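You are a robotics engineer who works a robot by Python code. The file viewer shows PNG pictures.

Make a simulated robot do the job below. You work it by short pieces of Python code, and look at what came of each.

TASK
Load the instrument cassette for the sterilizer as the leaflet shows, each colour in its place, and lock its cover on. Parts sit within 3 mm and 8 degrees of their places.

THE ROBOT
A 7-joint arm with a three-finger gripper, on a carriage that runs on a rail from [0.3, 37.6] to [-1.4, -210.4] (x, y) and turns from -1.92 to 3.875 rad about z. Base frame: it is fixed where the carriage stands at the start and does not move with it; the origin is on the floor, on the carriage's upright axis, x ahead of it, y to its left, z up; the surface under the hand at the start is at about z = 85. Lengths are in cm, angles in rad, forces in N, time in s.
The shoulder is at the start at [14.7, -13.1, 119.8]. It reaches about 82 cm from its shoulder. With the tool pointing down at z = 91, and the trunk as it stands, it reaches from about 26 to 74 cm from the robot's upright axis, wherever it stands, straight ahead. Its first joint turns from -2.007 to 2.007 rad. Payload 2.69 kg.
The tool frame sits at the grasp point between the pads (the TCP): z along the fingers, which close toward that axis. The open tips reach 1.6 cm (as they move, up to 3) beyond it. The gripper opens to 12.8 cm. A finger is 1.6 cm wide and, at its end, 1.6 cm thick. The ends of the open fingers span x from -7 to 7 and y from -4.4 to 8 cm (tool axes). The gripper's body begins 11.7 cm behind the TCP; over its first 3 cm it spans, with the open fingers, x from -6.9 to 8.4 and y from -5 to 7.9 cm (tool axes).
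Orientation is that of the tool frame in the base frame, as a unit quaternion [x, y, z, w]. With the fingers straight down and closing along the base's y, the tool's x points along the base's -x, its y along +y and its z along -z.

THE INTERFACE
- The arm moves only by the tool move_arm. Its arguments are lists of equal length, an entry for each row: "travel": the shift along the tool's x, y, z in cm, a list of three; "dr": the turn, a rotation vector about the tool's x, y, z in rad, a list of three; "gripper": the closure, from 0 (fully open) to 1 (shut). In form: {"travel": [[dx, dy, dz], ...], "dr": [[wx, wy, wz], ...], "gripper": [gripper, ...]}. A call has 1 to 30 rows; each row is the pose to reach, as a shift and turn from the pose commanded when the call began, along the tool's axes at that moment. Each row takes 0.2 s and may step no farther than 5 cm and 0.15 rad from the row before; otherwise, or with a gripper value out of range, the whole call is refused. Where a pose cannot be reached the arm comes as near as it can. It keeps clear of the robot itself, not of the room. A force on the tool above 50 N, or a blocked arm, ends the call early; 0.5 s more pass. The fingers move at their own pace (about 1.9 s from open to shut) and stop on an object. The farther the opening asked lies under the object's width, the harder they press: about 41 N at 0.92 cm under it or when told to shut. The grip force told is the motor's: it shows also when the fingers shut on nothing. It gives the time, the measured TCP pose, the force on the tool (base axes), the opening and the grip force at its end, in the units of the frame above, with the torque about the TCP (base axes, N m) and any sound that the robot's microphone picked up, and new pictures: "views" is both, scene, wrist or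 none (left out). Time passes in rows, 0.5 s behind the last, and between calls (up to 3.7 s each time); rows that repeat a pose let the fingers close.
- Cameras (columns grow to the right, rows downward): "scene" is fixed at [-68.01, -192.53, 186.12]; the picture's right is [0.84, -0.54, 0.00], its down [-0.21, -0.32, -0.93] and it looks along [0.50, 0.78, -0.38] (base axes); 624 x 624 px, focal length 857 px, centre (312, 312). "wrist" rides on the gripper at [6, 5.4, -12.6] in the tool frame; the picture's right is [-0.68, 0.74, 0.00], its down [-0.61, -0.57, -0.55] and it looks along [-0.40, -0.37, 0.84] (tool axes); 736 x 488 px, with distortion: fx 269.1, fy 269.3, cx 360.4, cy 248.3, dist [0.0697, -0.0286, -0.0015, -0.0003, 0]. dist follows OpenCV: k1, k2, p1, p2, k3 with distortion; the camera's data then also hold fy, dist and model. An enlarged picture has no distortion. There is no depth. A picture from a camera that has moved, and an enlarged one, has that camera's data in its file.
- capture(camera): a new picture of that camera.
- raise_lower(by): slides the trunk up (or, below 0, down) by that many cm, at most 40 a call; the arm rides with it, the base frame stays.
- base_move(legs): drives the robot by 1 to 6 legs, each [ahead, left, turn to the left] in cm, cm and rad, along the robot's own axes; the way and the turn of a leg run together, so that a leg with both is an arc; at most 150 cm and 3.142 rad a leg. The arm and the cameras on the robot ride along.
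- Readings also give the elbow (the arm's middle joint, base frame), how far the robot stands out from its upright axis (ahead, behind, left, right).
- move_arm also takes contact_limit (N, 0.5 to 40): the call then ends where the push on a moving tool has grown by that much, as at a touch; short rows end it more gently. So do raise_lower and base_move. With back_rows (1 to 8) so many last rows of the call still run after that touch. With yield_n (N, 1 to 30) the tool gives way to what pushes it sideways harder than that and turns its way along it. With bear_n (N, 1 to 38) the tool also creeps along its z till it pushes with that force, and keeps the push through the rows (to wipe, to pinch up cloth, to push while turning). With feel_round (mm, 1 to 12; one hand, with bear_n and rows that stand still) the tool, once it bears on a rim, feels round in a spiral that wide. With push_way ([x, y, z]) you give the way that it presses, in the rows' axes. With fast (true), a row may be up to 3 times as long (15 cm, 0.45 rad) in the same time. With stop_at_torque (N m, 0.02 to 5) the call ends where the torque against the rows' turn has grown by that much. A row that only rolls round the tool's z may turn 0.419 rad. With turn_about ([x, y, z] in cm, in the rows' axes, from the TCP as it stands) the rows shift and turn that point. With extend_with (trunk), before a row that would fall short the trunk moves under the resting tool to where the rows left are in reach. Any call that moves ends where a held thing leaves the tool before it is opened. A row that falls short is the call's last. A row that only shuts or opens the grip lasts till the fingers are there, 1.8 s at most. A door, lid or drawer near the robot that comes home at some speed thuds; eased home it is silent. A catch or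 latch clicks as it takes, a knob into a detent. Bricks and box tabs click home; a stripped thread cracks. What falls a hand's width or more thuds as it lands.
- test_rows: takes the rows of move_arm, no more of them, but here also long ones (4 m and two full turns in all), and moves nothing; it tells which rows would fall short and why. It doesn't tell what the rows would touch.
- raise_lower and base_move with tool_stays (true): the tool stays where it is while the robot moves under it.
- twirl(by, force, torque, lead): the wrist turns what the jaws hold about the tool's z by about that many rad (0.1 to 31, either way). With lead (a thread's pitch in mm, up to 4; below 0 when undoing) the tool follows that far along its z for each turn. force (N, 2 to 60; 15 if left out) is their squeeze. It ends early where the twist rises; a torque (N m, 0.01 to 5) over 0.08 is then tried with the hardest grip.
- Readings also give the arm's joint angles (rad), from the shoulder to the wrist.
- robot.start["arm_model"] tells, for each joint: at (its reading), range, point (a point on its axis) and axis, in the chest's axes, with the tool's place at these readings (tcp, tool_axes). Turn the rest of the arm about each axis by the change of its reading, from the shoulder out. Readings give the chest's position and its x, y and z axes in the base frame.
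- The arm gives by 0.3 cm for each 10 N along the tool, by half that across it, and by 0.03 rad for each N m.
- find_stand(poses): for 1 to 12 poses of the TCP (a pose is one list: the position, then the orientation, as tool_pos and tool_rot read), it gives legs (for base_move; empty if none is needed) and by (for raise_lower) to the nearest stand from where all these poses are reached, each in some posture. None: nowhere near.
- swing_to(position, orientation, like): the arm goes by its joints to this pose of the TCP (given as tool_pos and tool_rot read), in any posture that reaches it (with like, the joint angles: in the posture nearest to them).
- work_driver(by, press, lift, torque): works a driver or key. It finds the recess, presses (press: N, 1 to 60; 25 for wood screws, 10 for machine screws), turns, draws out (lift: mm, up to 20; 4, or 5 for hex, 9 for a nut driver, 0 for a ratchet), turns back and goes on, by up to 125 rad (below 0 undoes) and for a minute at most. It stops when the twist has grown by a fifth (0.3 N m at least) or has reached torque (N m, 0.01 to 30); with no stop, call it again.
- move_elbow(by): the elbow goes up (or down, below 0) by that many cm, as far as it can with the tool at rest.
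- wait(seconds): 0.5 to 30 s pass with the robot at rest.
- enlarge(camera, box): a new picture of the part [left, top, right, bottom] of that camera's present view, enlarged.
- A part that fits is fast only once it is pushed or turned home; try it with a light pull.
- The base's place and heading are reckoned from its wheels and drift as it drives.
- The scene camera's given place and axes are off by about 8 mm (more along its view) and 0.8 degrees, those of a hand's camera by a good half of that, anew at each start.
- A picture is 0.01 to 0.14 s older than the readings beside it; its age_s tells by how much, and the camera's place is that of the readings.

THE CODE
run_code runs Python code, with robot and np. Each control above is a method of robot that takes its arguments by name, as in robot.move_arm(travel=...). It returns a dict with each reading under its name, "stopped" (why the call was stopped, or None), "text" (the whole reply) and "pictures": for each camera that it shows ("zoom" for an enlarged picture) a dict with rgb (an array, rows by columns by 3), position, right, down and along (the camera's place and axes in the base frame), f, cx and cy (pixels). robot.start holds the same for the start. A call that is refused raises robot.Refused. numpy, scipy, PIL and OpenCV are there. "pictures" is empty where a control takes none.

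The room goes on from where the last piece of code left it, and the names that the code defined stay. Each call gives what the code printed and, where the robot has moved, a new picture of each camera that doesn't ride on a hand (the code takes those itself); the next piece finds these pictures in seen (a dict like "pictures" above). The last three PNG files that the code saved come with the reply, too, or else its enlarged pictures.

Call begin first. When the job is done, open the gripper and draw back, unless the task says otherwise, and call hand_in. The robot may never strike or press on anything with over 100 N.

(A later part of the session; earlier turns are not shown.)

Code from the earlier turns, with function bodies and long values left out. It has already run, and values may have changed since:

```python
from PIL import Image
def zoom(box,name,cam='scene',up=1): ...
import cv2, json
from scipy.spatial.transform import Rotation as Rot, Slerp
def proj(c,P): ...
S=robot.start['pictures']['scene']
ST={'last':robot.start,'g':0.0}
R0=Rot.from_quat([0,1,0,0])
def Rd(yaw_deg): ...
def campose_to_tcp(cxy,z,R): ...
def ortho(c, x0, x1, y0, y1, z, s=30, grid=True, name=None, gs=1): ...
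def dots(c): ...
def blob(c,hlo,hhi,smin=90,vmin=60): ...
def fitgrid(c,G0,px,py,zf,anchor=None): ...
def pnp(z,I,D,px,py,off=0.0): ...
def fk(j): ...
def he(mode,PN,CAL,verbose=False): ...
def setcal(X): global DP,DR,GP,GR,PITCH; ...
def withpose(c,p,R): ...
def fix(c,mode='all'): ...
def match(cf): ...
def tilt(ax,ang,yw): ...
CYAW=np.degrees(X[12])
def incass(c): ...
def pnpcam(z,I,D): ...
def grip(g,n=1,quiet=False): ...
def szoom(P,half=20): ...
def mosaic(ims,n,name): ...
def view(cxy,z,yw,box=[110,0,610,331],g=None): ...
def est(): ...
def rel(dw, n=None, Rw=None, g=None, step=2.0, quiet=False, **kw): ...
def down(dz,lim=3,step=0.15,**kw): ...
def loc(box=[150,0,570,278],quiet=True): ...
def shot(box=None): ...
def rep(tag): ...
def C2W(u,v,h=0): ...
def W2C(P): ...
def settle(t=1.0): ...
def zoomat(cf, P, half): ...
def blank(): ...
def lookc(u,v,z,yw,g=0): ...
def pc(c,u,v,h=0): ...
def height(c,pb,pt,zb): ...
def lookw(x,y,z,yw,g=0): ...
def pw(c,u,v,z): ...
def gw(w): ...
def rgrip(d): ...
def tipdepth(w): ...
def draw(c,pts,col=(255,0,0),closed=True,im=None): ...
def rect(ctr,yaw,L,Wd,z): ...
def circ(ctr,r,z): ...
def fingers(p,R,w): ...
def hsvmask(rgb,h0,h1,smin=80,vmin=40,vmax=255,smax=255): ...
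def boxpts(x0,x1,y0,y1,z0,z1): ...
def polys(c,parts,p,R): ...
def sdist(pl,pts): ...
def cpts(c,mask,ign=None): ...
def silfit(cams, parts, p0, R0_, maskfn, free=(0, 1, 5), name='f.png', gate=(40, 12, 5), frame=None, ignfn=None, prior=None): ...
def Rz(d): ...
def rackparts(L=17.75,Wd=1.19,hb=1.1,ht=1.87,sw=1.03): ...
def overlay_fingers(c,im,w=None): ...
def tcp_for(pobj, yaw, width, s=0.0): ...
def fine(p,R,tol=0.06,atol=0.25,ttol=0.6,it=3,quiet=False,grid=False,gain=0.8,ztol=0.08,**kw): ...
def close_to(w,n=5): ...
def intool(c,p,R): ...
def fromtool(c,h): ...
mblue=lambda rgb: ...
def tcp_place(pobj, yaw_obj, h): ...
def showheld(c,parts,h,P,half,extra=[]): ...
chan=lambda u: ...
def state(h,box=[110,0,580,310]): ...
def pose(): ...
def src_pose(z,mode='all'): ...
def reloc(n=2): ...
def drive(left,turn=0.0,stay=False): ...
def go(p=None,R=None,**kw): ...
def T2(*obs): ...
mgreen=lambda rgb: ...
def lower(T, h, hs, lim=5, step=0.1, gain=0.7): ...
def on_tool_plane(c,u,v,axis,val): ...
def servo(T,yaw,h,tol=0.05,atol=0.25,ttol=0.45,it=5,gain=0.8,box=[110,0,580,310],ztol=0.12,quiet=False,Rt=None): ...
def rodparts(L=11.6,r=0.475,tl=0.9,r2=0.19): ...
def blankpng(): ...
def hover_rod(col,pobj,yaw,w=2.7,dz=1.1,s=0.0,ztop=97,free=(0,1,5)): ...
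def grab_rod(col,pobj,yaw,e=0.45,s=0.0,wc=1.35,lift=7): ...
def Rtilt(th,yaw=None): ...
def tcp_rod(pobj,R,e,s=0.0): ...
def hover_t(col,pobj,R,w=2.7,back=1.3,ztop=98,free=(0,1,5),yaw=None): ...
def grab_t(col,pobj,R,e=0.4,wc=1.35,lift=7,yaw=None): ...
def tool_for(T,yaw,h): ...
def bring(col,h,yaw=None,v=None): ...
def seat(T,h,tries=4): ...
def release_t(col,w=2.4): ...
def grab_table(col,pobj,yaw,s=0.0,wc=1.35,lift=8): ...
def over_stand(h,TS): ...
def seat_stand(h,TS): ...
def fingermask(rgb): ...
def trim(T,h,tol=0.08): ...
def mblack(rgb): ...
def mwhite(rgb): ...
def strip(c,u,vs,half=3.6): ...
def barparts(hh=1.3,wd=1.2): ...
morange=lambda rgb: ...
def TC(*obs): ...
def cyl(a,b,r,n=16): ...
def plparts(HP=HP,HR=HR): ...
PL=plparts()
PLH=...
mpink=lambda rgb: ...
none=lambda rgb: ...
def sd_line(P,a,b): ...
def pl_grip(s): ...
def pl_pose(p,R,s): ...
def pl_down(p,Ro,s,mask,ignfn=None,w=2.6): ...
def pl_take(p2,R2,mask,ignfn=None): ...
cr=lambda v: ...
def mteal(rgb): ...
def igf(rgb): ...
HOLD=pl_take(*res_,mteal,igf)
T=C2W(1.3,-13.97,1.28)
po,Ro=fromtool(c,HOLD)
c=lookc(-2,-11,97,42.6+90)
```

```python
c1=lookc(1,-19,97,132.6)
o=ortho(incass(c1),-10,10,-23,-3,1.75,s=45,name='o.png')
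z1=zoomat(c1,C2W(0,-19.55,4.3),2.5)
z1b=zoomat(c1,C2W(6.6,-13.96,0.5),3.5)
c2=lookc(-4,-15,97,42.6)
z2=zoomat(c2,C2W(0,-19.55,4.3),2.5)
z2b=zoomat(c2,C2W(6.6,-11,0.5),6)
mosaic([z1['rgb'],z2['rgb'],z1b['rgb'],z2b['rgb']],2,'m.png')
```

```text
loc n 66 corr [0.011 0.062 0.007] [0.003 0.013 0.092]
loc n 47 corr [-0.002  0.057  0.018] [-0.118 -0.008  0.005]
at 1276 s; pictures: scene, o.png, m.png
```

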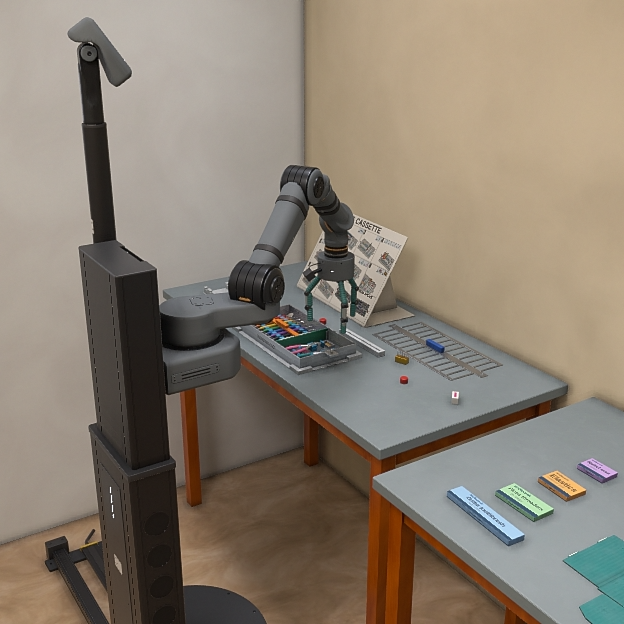

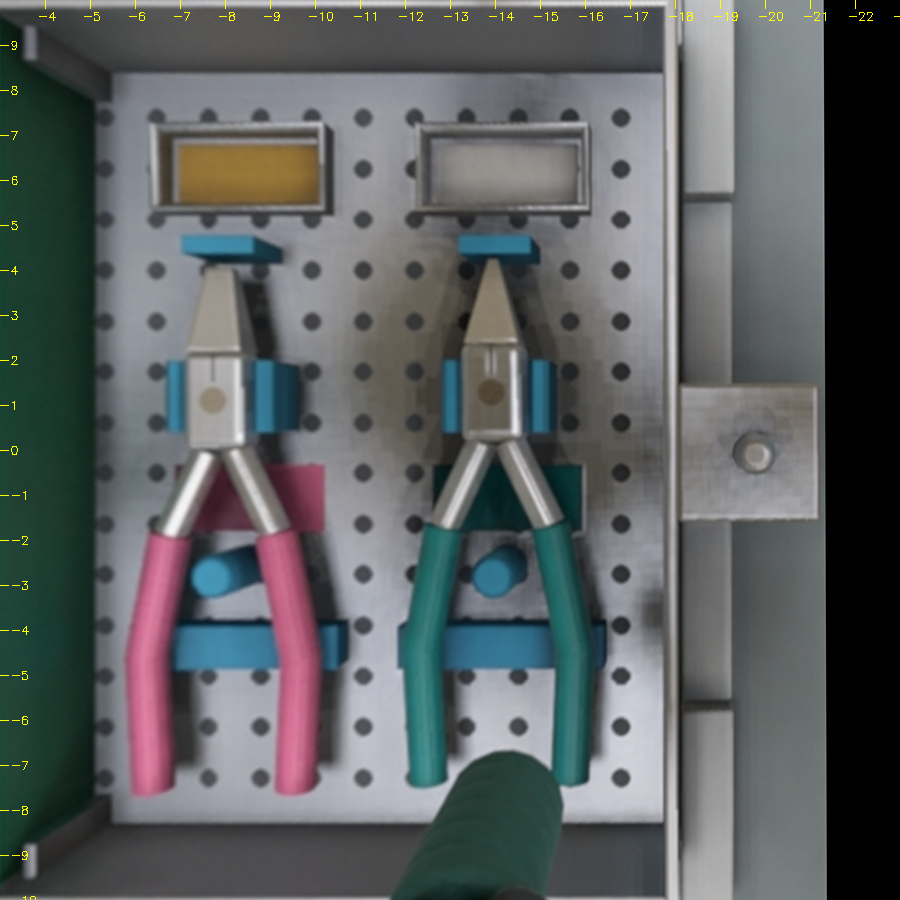

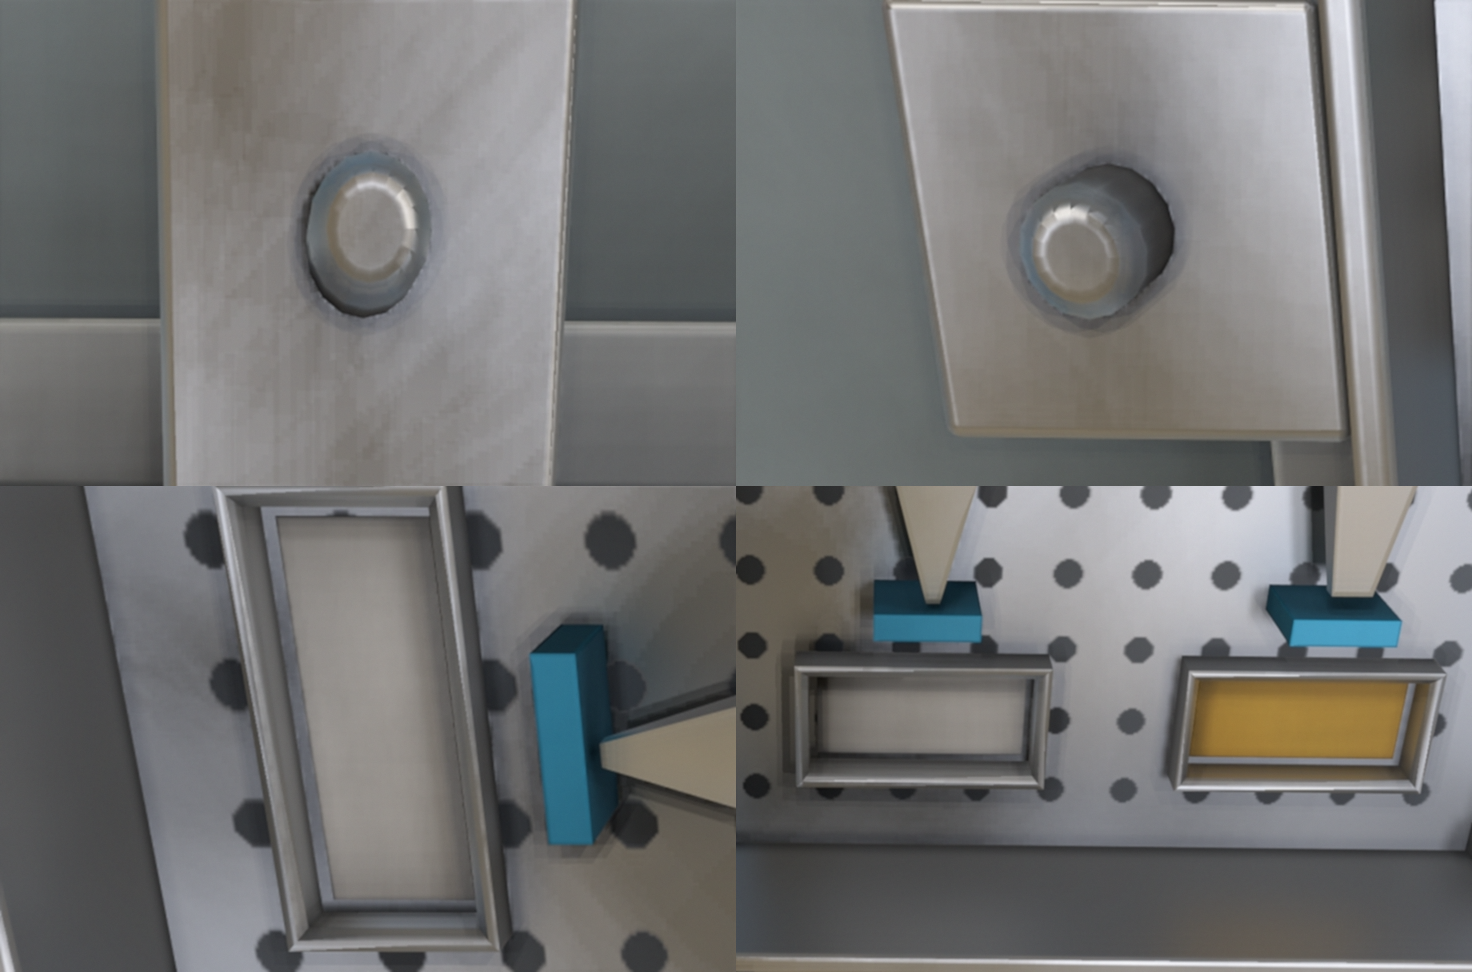

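```python
print('pin top',TC((z1,371,226),(z2,1075-736,250)))
print('tab corners (h3.8)',pc(z2,889-736,5,3.8),pc(z2,953-736,428,3.8),pc(z2,1342-736,433,3.8),pc(z2,1310-736,4,3.8))
print('pin base edge',pc(z2,1173-736,228,3.8),pc(z2,1110-736,165,3.8),pc(z1,307,235,3.8),pc(z1,362,316,3.8))
# white patch and rim
print('white patch',[pc(z1b,u,v-486,0.02) for u,v in [(276,517),(428,517),(333,899),(474,899)]])
print('white rim',TC((z1b,217,489-486),(z2b,799-736,784-486)),TC((z1b,291,947-486),(z2b,1044-736,786-486)),TC((z1b,498,947-486),(z2b,1051-736,669-486)),TC((z1b,444,489-486),(z2b,796-736,666-486)))
print('yellow patch',[pc(z2b,u-736,v-486,0.02) for u,v in [(1190,757),(1396,759),(1409,684)]])
print('yellow rim',[pc(z2b,u-736,v-486,0.65) for u,v in [(1177,788),(1421,791),(1444,674),(1188,671)]])
```

```text
[ -0.013 -19.599   4.832] 2.5
pin top [ -0.013 -19.599   4.832]
tab corners (h3.8) [ -1.328 -20.888   3.8  ] [  1.316 -20.896   3.8  ] [  1.315 -18.138   3.8  ] [ -1.368 -18.126   3.8  ]
pin base edge [ -0.008 -19.182   3.8  ] [ -0.393 -19.562   3.8  ] [  0.395 -19.618   3.8  ] [  0.013 -19.177   3.8  ]
white patch [array([  7.281, -15.653,   0.02 ]), array([  5.898, -15.657,   0.02 ]), array([  7.293, -12.277,   0.02 ]), array([  5.898, -12.281,   0.02 ])]
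[  7.54  -15.954   0.793] 0.6
[  7.655 -11.924   0.478] 0.9
[  5.586 -11.976   0.635] 0.5
[  5.55  -15.966   0.777] 1.5
white rim [  7.54  -15.954   0.793] [  7.655 -11.924   0.478] [  5.586 -11.976   0.635] [  5.55  -15.966   0.777]
yellow patch [array([ 7.314, -9.463,  0.02 ]), array([ 7.304, -6.022,  0.02 ]), array([ 5.994, -6.073,  0.02 ])]
yellow rim [array([ 7.591, -9.749,  0.65 ]), array([ 7.591, -5.732,  0.65 ]), array([ 5.584, -5.788,  0.65 ]), array([ 5.587, -9.819,  0.65 ])]
at 1276 s; pictures: none, as the robot has not moved
```

```python
ya=lookw(62,-24,95,42.6); yaz=zoomat(ya,[70.8,-24.5,86],4)
yb=lookw(68,-31,95,132.6); ybz=zoomat(yb,[70.8,-24.5,86],4); print(ST['last']['joint angles'])
mosaic([ya['rgb'],yb['rgb'],yaz['rgb'],ybz['rgb']],2,'m.png')
```

```text
[0.288, -0.499, 1.023, 1.08, -0.325, 1.216, -2.445]
at 1283 s; pictures: scene, m.png
```

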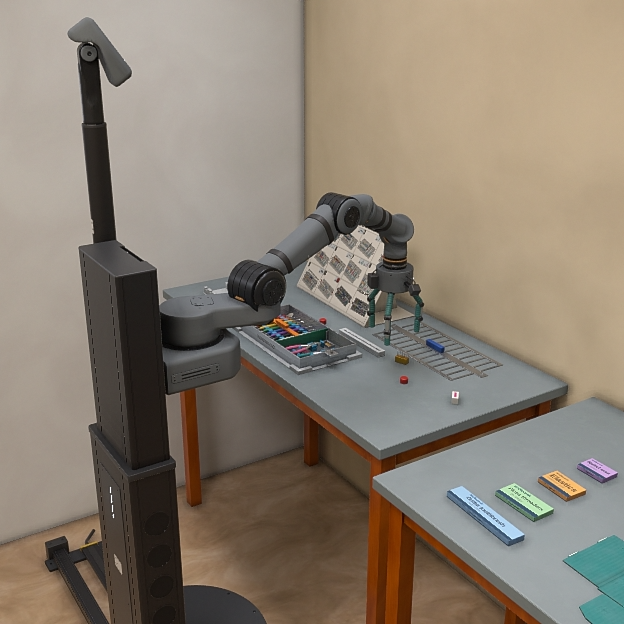

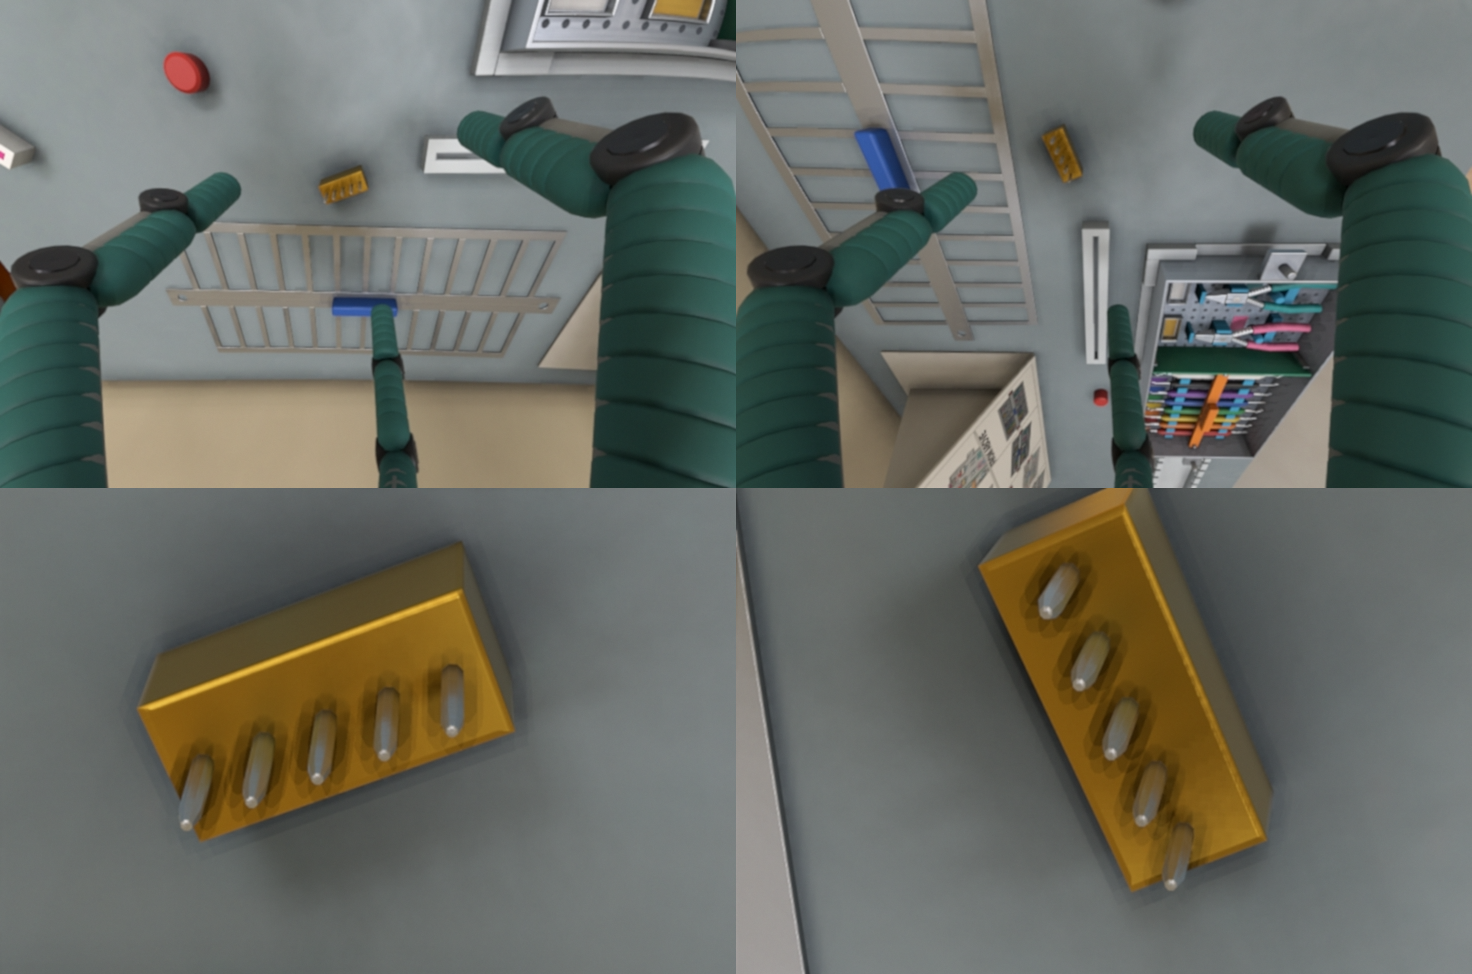

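```python
A=[(139,709),(461,592),(514,731),(202,839)]; B=[(1126,507),(1266,840),(1131,890),(980,567)]
Q=np.array([T2((yaz,a[0],a[1]-488),(ybz,b[0]-736,b[1]-488)) for a,b in zip(A,B)]); print(Q,Q.mean(0))
print([np.linalg.norm(Q[i]-Q[(i+1)%4]) for i in range(4)], np.degrees(np.arctan2(*(Q[1]+Q[2]-Q[0]-Q[3])[[1,0]])))
A=[(186,824),(251,801),(317,778),(384,754),(452,730)]; B=[(1046,612),(1079,684),(1110,754),(1141,820),(1171,884)]
Pn=np.array([T2((yaz,a[0],a[1]-488),(ybz,b[0]-736,b[1]-488)) for a,b in zip(A,B)]); print(Pn)
print(pw(yaz,160,655-488,85),pw(yaz,462,541-488,85))
```

```text
[ 70.297 -26.841  86.767] 1.2
[ 69.055 -23.509  86.756] 1.0
[ 70.552 -22.938  86.668] 0.6
[ 71.801 -26.286  86.667] 0.6
[[ 70.297 -26.841  86.767]
 [ 69.055 -23.509  86.756]
 [ 70.552 -22.938  86.668]
 [ 71.801 -26.286  86.667]] [ 70.426 -24.894  86.715]
[np.float64(3.55608345509039), np.float64(1.6046609355442563), np.float64(3.5731586789176277), np.float64(1.6069421849991272)] 110.44306001599465
[ 70.922 -26.216  88.289] 0.4
[ 70.676 -25.56   88.285] 0.3
[ 70.433 -24.9    88.287] 0.2
[ 70.186 -24.243  88.27 ] 0.2
[ 69.935 -23.585  88.267] 0.4
[[ 70.922 -26.216  88.289]
 [ 70.676 -25.56   88.285]
 [ 70.433 -24.9    88.287]
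 [ 70.186 -24.243  88.27 ]
 [ 69.935 -23.585  88.267]]
[ 70.341 -26.837  85.   ] [ 69.059 -23.491  85.   ]
at 1283 s; pictures: none, as the robot has not moved
```

```python
YB=(np.array([70.43,-24.9,85.0]),Rz(110.45))
hz1=zoomat(yb,C2W(10,-16,0.5),6)
h2=lookc(12,-17,97,-47.4); hz2=zoomat(h2,C2W(10,-16,0.5),6); print(ST['last']['joint angles'])
mosaic([hz1['rgb'],hz2['rgb'],h2['rgb']],2,'m.png')
```

```text
[0.192, -0.421, 0.855, 1.342, -0.302, 1.11, 0.745]
at 1289 s; pictures: scene, m.png
```

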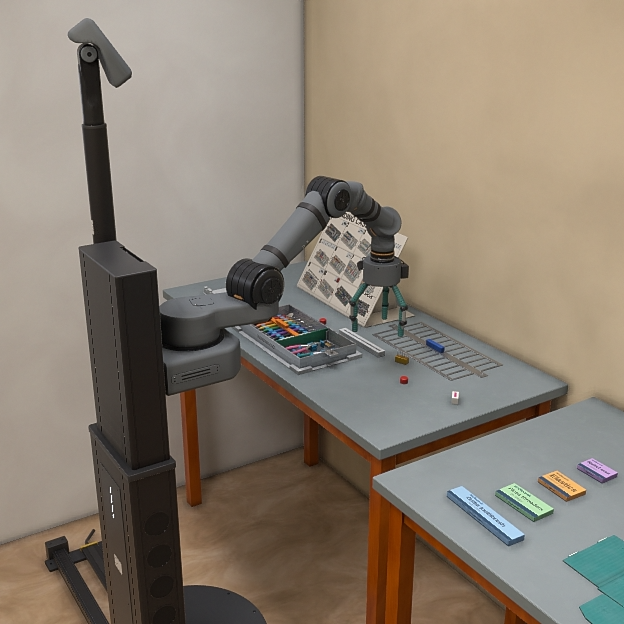

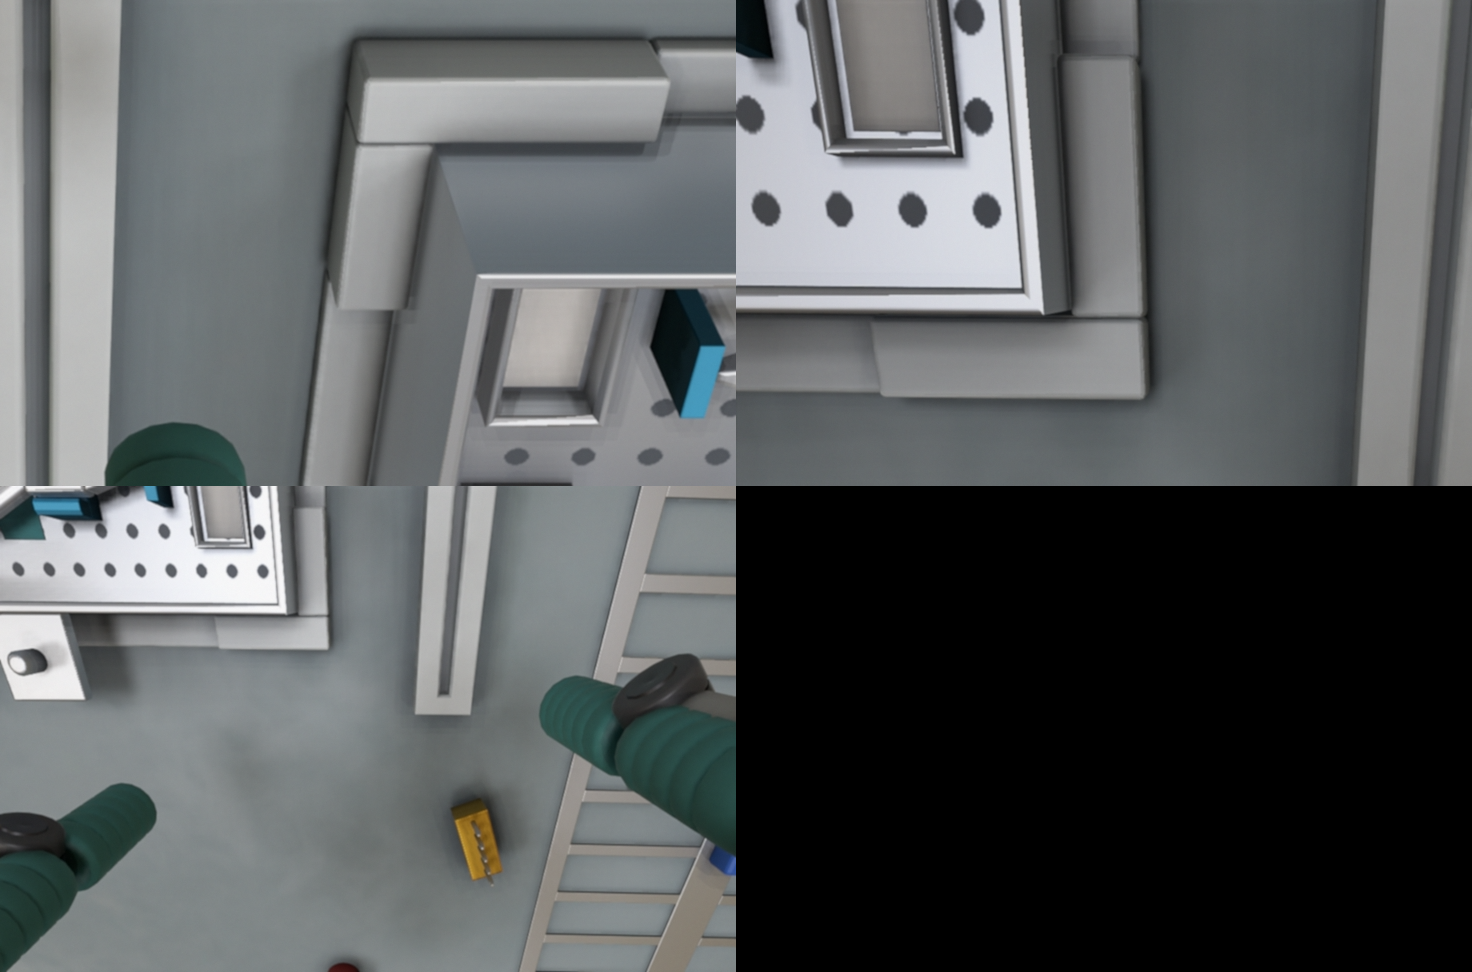

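```python
print(TC((hz1,366,80),(hz2,1145-736,397)),TC((hz1,337,308),(hz2,1137-736,58)),TC((hz1,480,275),(hz2,1043-736,313)))
wa=lookw(60,-49,95,42.6); waz=zoomat(wa,[67.8,-50,86],4)
wb=lookw(65,-42,95,-47.4); wbz=zoomat(wb,[67.8,-50,86],4); print(ST['last']['joint angles'])
mosaic([wa['rgb'],wb['rgb'],waz['rgb'],wbz['rgb']],2,'m.png')
```

```text
[ 10.509 -19.351   0.758] 3.2
[ 10.537 -14.837   0.788] 4.5
[  9.264 -18.06    3.715] 4.4
[ 10.509 -19.351   0.758] [ 10.537 -14.837   0.788] [  9.264 -18.06    3.715]
[0.422, -0.108, 1.004, 1.126, -0.325, 1.183, 0.171]
at 1298 s; pictures: scene, m.png
```

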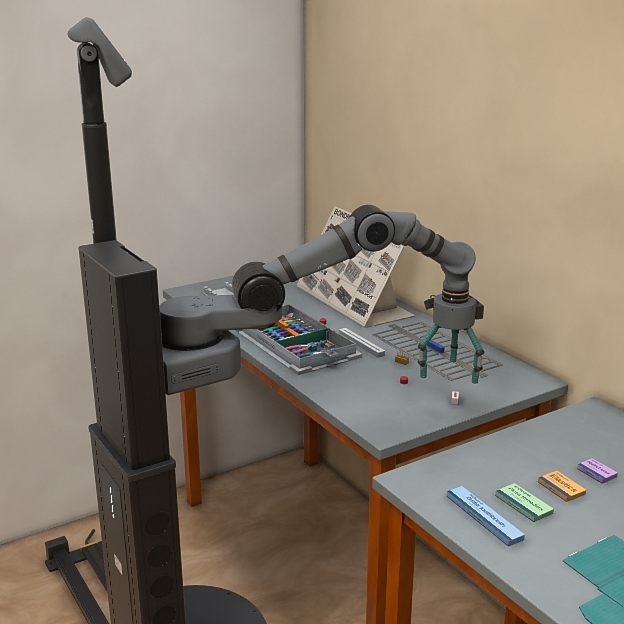

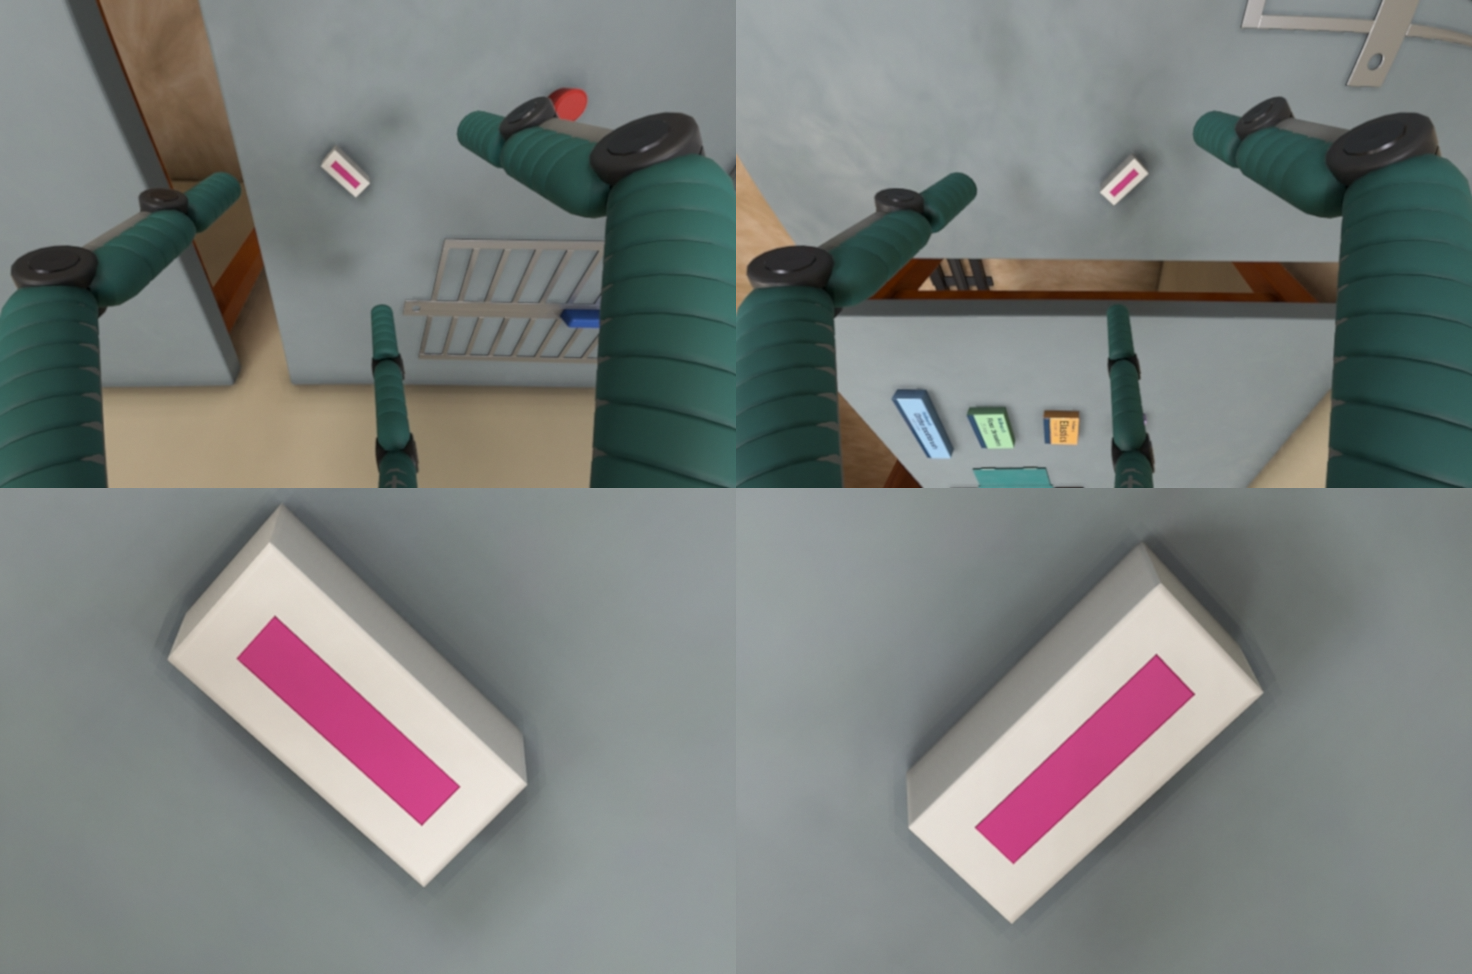

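```python
A=[(270,541),(526,785),(423,887),(168,658)]; B=[(908,828),(1161,582),(1263,692),(1012,923)]
Q=np.array([T2((waz,a[0],a[1]-488),(wbz,b[0]-736,b[1]-488)) for a,b in zip(A,B)]); print(Q.mean(0))
wy=np.degrees(np.arctan2(*(Q[1]+Q[2]-Q[0]-Q[3])[[1,0]]))
print([np.linalg.norm(Q[i]-Q[(i+1)%4]) for i in range(4)], wy)
A=[(275,616),(460,787),(422,825),(237,658)]; B=[(975,827),(1157,654),(1195,694),(1013,863)]
Q2=np.array([T2((waz,a[0],a[1]-488),(wbz,b[0]-736,b[1]-488)) for a,b in zip(A,B)]); print(Q2.mean(0),[np.linalg.norm(Q2[i]-Q2[(i+1)%4]) for i in range(4)])
WB=(np.array([*Q2.mean(0)[:2],85.0]),Rz(wy))
hs=cv2.cvtColor(yaz['rgb'],cv2.COLOR_RGB2HSV); print(hs[130,300],hs[200,300],hs[250,322],hs[50,100])
```

```text
[ 65.684 -50.888  86.645] 0.2
[ 68.205 -48.287  86.614] 1.1
[ 69.357 -49.4    86.625] 1.0
[ 66.854 -52.003  86.615] 0.3
[ 67.525 -50.144  86.625]
[np.float64(3.622604566746743), np.float64(1.601792722361025), np.float64(3.612269490041954), np.float64(1.6167645426884956)] 46.001992976322875
[ 66.41  -50.871  86.663] 0.6
[ 68.213 -48.995  86.662] 0.6
[ 68.639 -49.407  86.66 ] 0.3
[ 66.837 -51.284  86.654] 0.6
[ 67.525 -50.139  86.66 ] [np.float64(2.6020197934243594), np.float64(0.5926059762732734), np.float64(2.602570472658036), np.float64(0.5947748709057122)]
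[ 22 113  81] [ 19 217 126] [ 19  93 102] [ 86  16 114]
at 1298 s; pictures: none, as the robot has not moved
```

```python
BLK=[boxpts(-1.8,1.8,-0.8,0.8,0,1.68)]
myel=lambda rgb:hsvmask(rgb,14,28,85,30)
TILT=np.radians(3)
def blk_pose(p,yaw,ht=0.85):
    R=Rd(yaw)*Rot.from_rotvec([-TILT,0,0]); return np.array(p)+[0,0,ht]-R.apply([0,-1.5,3.02]),R
pt,Rt_=blk_pose(YB[0],110.45-180); print(pt)
go([pt[0],pt[1],96],Rt_,g=gw(5.4),quiet=True); settle(0.5)
go(pt+[0,0,3.0],Rt_,step=0.8,contact_limit=3); fine(pt+[0,0,3.0],Rt_,tol=0.1,it=2)
c=fix(shot()); z=zoomat(c,YB[0]+[0,0,1],4.5)
p2,R2=silfit([z],BLK,YB[0],Rz(110.45-180),myel,gate=(30,12,5),ignfn=igf)
Image.fromarray(overlay_fingers(c,c['rgb'].copy())).save('a.png'); print(ST['last']['joint angles'])
```

```text
[ 71.685 -24.432  88.944]
t 1302.8 pos [ 71.84 -24.34  92.01] yaw -69.4 z [ 0.046  0.017 -0.999] F [0.2, 0.3, 0.1] T [0.0, 0.01, 0.03] w 5.45 ff 0.1 stop None 
  fine 0 err [-0.115 -0.033 -0.097] [ 0.183 -0.208 -0.109] 
  fine 1 err [-0.024 -0.069  0.055] [ 0.202 -0.21  -0.116] 
fit [ 70.441 -24.831  85.   ] rpy [  0.      0.    -69.558] n [335] med|e| 0.47 bias -1.20
[0.045, -0.143, 1.129, 0.988, -0.3, 1.147, 0.981]
at 1305 s; pictures: scene, f.png, a.png
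```

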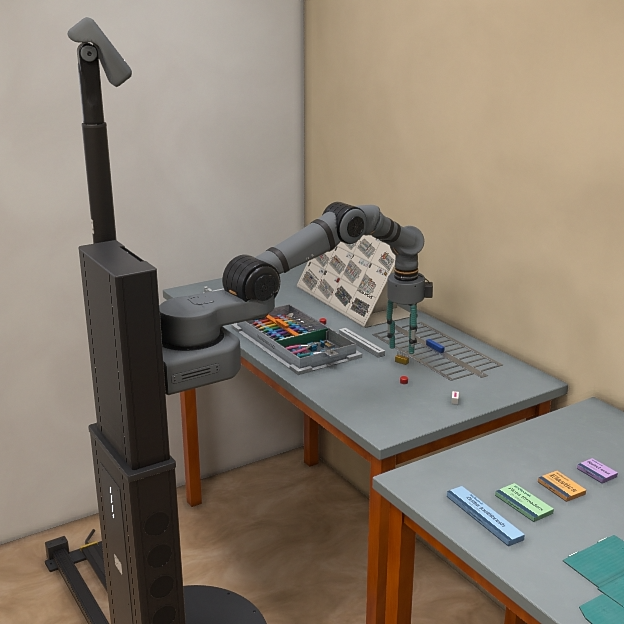

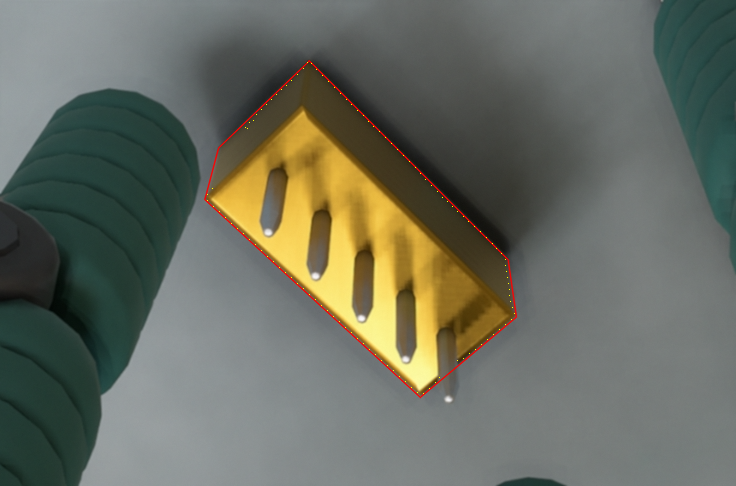

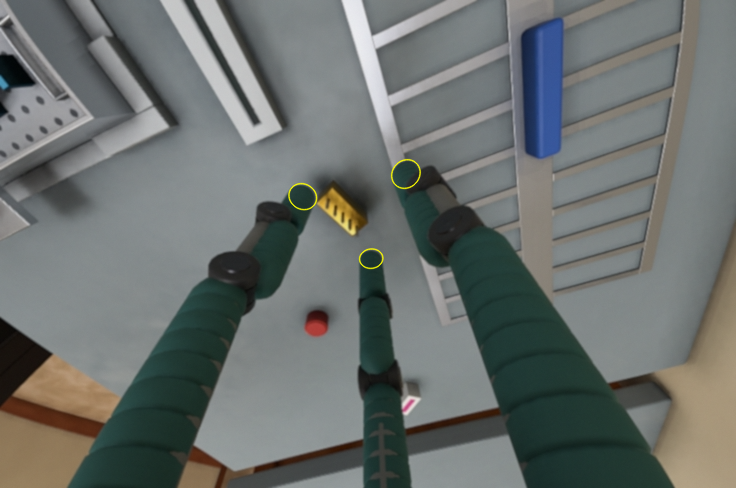

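```python
pb=(YB[0]+p2)/2
pt,Rt_=blk_pose(pb,110.45-180)
r=go(pt,Rt_,step=0.25,contact_limit=3); fine(pt,Rt_,tol=0.07,it=3,contact_limit=3)
c=fix(shot()); z0=zoomat(c,pb+[0,0,1],4.5)
close_to(3.95,6); settle(0.8)
c=fix(shot()); z=zoomat(c,pb+[0,0,1],4.5)
p3,R3=silfit([z],BLK,pb,Rz(110.45-180),myel,gate=(30,12,5),ignfn=igf,name='f0.png'); HOLD=intool(c,p3,R3); print(HOLD[0],(R0*HOLD[1]).as_euler('xyz',degrees=True))
rel([0,0,1.0],step=0.2,contact_limit=6); settle(0.8); c=fix(shot())
mosaic([z0['rgb'],showheld(c,BLK,HOLD,fromtool(c,HOLD)[0]+[0,0,1],4.5)],2,'m.png')
u,v=proj(S,pb+[0,0,2]); zoom([float(u-26),float(v-30),float(u+26),float(v+22)],'s.png',up=1.2)
```

```text
t 1308.0 pos [ 71.81 -24.29  89.06] yaw -69.4 z [ 0.05   0.024 -0.998] F [-0.4, -0.2, 0.5] T [0.03, 0.01, -0.02] w 5.45 ff 0.0 stop None 
  fine 0 err [-0.1   -0.039 -0.163] [-0.238  0.087 -0.13 ] 
  fine 1 err [-0.018  0.084 -0.006] [-0.181  0.077 -0.089] 
  fine 2 err [ 0.009 -0.015  0.03 ] [-0.184  0.066 -0.122] 
t 1314.0 pos [ 71.74 -24.24  88.89] yaw -69.4 z [ 0.051  0.021 -0.998] F [-0.4, -0.5, -0.6] T [-0.01, 0.01, -0.01] w 4.28 ff 14.2 stop None 
fit [ 70.419 -24.8    85.   ] rpy [  0.      0.    -69.151] n [337] med|e| 0.50 bias -0.69
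[ 0.041 -1.538  3.836] [-3.126 -0.138  0.264]
t 1316.2 pos [ 71.74 -24.27  89.96] yaw -69.4 z [ 0.049  0.022 -0.999] F [-0.5, 0.2, -0.8] T [-0.02, -0.02, -0.01] w 4.28 ff 14.2 stop None
at 1317 s; pictures: scene, f0.png, m.png, s.png
```

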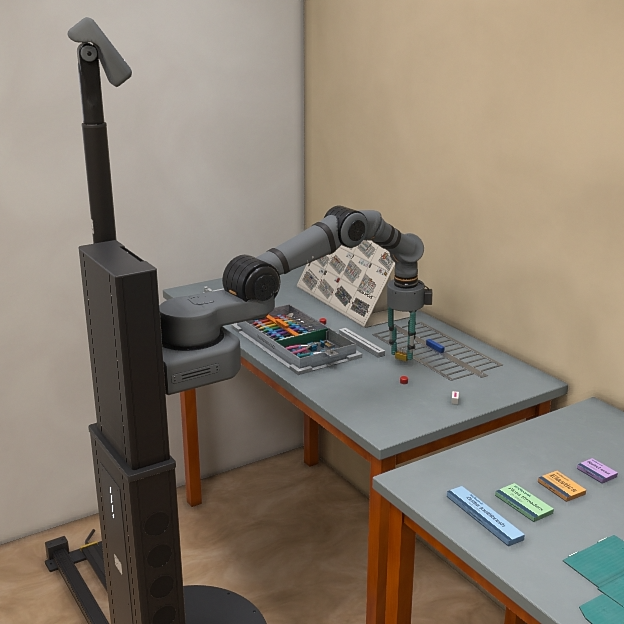

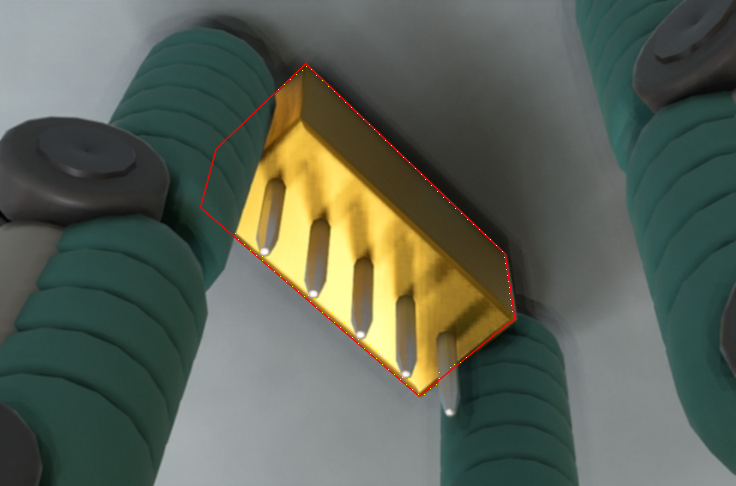

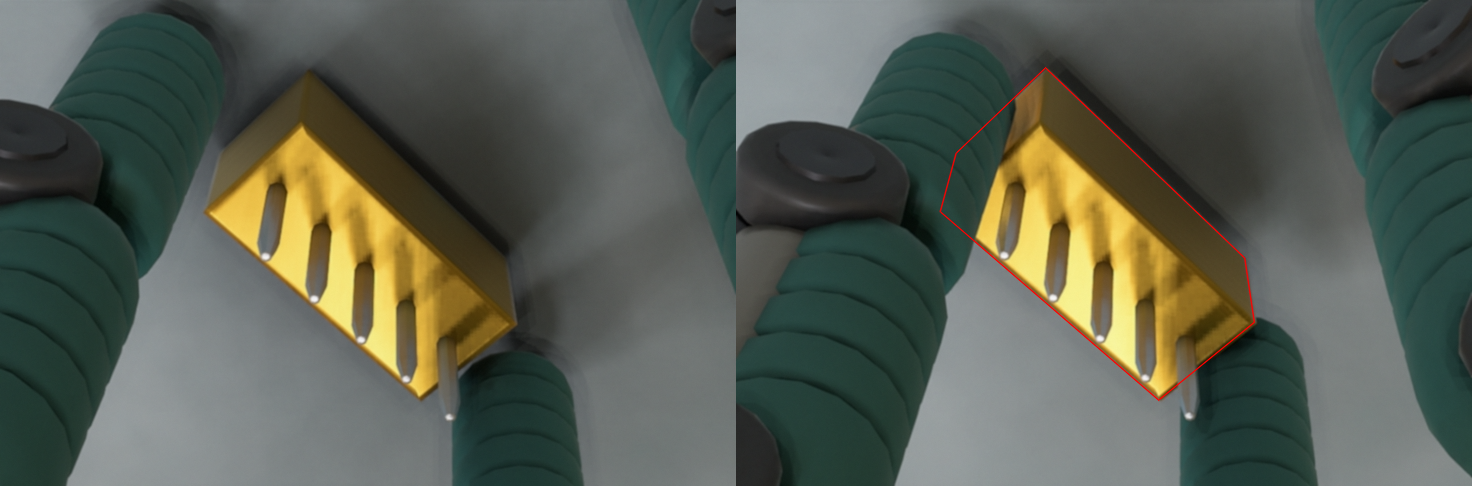

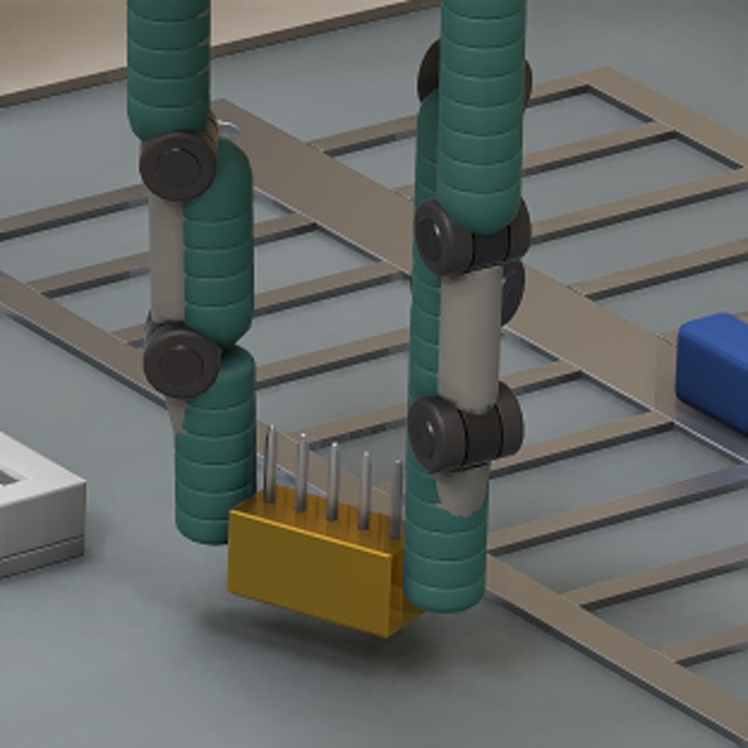

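```python
p,R=pose(); go([p[0],p[1],96],R,step=1.2,quiet=True)
T=C2W(6.6,-7.77,0.02); YW=-90+CYAW
pt,Rt_=tool_for(T,YW,HOLD); print(pt)
go([pt[0],pt[1],96],Rt_,step=2,quiet=True); go(pt+[0,0,4.2],Rt_,step=0.6,contact_limit=3); settle(1)
c=loc([110,0,580,310],quiet=False); po,Ro=fromtool(c,HOLD); print(W2C(po),c['n'])
c0=fix(shot())
mosaic([c0['rgb'],showheld(c,BLK,HOLD,po+[0,0,0],5)],2,'m.png'); print(ST['last']['joint angles'])
```

```text
[60.71  -4.644 89.237]
t 1323.1 pos [60.56 -4.82 93.5 ] yaw -90.6 z [ 0.058  0.001 -0.998] F [0.2, 0.2, -0.1] T [-0.01, 0.03, 0.0] w 4.28 ff 14.3 stop None 
loc n 40 corr [0.024 0.044 0.07 ] [-0.023  0.055 -0.026]
[ 6.476 -8.018  4.37 ] 40
Traceback (most recent call last):
  File "code131", line 7, in <module>
    mosaic([c0['rgb'],showheld(c,BLK,HOLD,po+[0,0,0],5)],2,'m.png'); print(ST['last']['joint angles'])
    ~~~~~~^^^^^^^^^^^^^^^^^^^^^^^^^^^^^^^^^^^^^^^^^^^^^^^^^^^^^^^^^
  File "code21", line 17, in mosaic
    Image.fromarray(np.vstack([np.hstack(ims[i:i+n]) for i in range(0,len(ims),n)])).save(name)
                               ~~~~~~~~~^^^^^^^^^^^^
ValueError: all the input array dimensions except for the concatenation axis must match exactly, but along dimension 0, the array at index 0 has size 488 and the array at index 1 has size 486
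at 1324 s; pictures: scene, 1810_zoom.png, 1812_zoom.png
```

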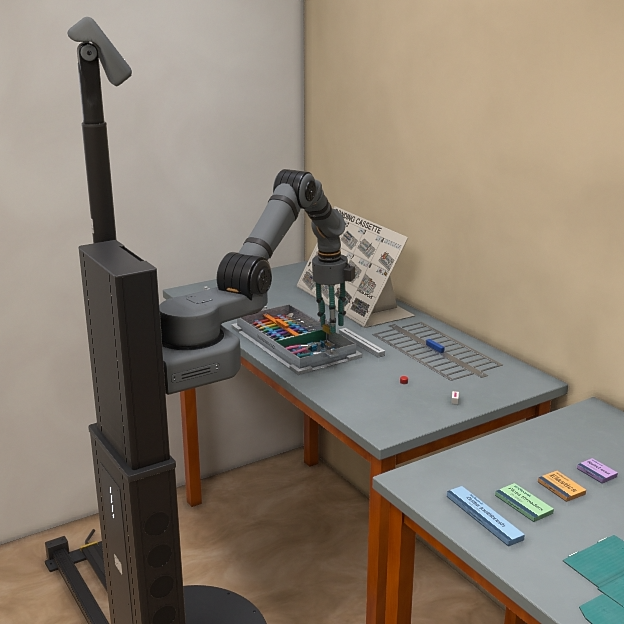

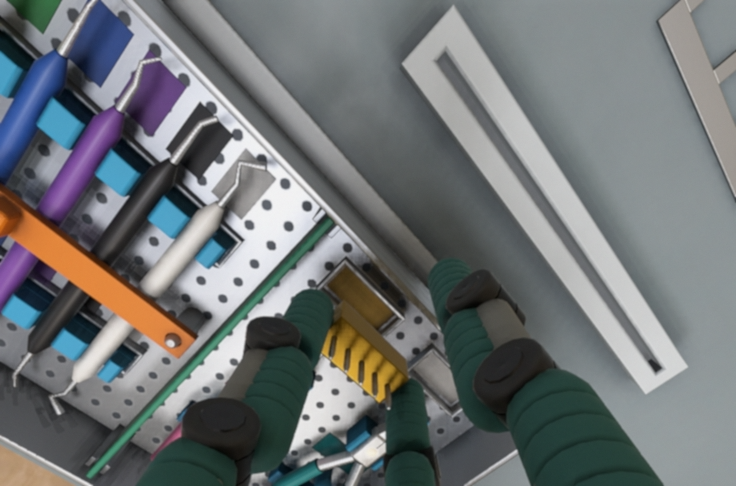

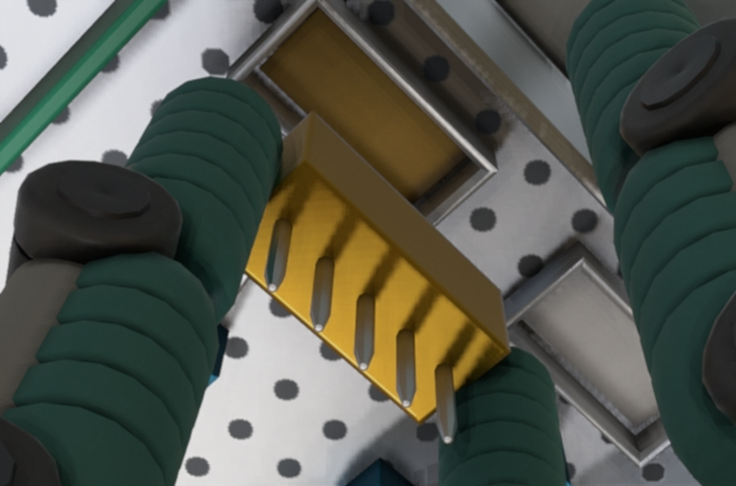

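```python
def mosaic(ims,n,name):
    H=max(i.shape[0] for i in ims); W=max(i.shape[1] for i in ims)
    ims=[np.pad(i,((0,H-i.shape[0]),(0,W-i.shape[1]),(0,0))) for i in ims]
    while len(ims)%n: ims.append(np.zeros_like(ims[0]))
    Image.fromarray(np.vstack([np.hstack(ims[i:i+n]) for i in range(0,len(ims),n)])).save(name)
def crect(u0,u1,v0,v1,h): return np.array([C2W(u0,v0,h),C2W(u1,v0,h),C2W(u1,v1,h),C2W(u0,v1,h),C2W(u0,v0,h)])
c=servo(T+[0,-0.03,3.6],YW,HOLD,tol=0.07,it=3)
c,r=lower(T+[0,-0.03,0],HOLD,[2.4,1.2],lim=2.5,step=0.12)
if not r['stopped']: c=servo(T+[0,0,1.05],YW,HOLD,tol=0.05,it=4)
po,Ro=fromtool(c,HOLD); print(W2C(po))
mosaic([c['rgb'],showheld(c,BLK,HOLD,po+[0,0,0.5],4.5,extra=[crect(5.59,7.59,-9.77,-5.77,0.65)])],2,'m.png')
```

```text
servo 0 err [ 0.127  0.217 -0.749] [ 0.052  0.107 -0.013] 40
  servo 1 err [-0.062  0.103 -0.171] [ 0.059  0.089 -0.012] 41
  servo 2 err [-0.035 -0.041 -0.062] [ 0.056  0.082 -0.02 ] 38
t 1330.8 pos [60.43 -4.66 91.58] yaw -90.6 z [ 0.059  0.003 -0.998] F [-0.2, 0.7, -0.7] T [0.01, -0.02, 0.02] w 4.28 ff 13.6 stop None 
  held at [ 6.355 -7.841  2.339] rpy [  0.126  -0.03  -89.986] F [0.28, 0.11, -0.33] T [-0.01, -0.01, 0.02] n 35
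t 1333.9 pos [60.74 -4.58 90.44] yaw -90.6 z [ 0.057 -0.    -0.998] F [0.7, -0.4, -0.7] T [0.02, 0.01, 0.01] w 4.28 ff 14.0 stop None 
  held at [ 6.582 -7.674  1.253] rpy [  0.129  -0.024 -89.994] F [-0.04, -0.14, -0.19] T [0.04, -0.02, 0.03] n 32
  servo 0 err [ 0.022 -0.098 -0.174] [ 0.036  0.108 -0.01 ] 33
  servo 1 err [-0.008  0.039 -0.062] [ 0.036  0.089 -0.009] 35
[ 6.609 -7.809  1.132]
at 1337 s; pictures: scene, m.png
```

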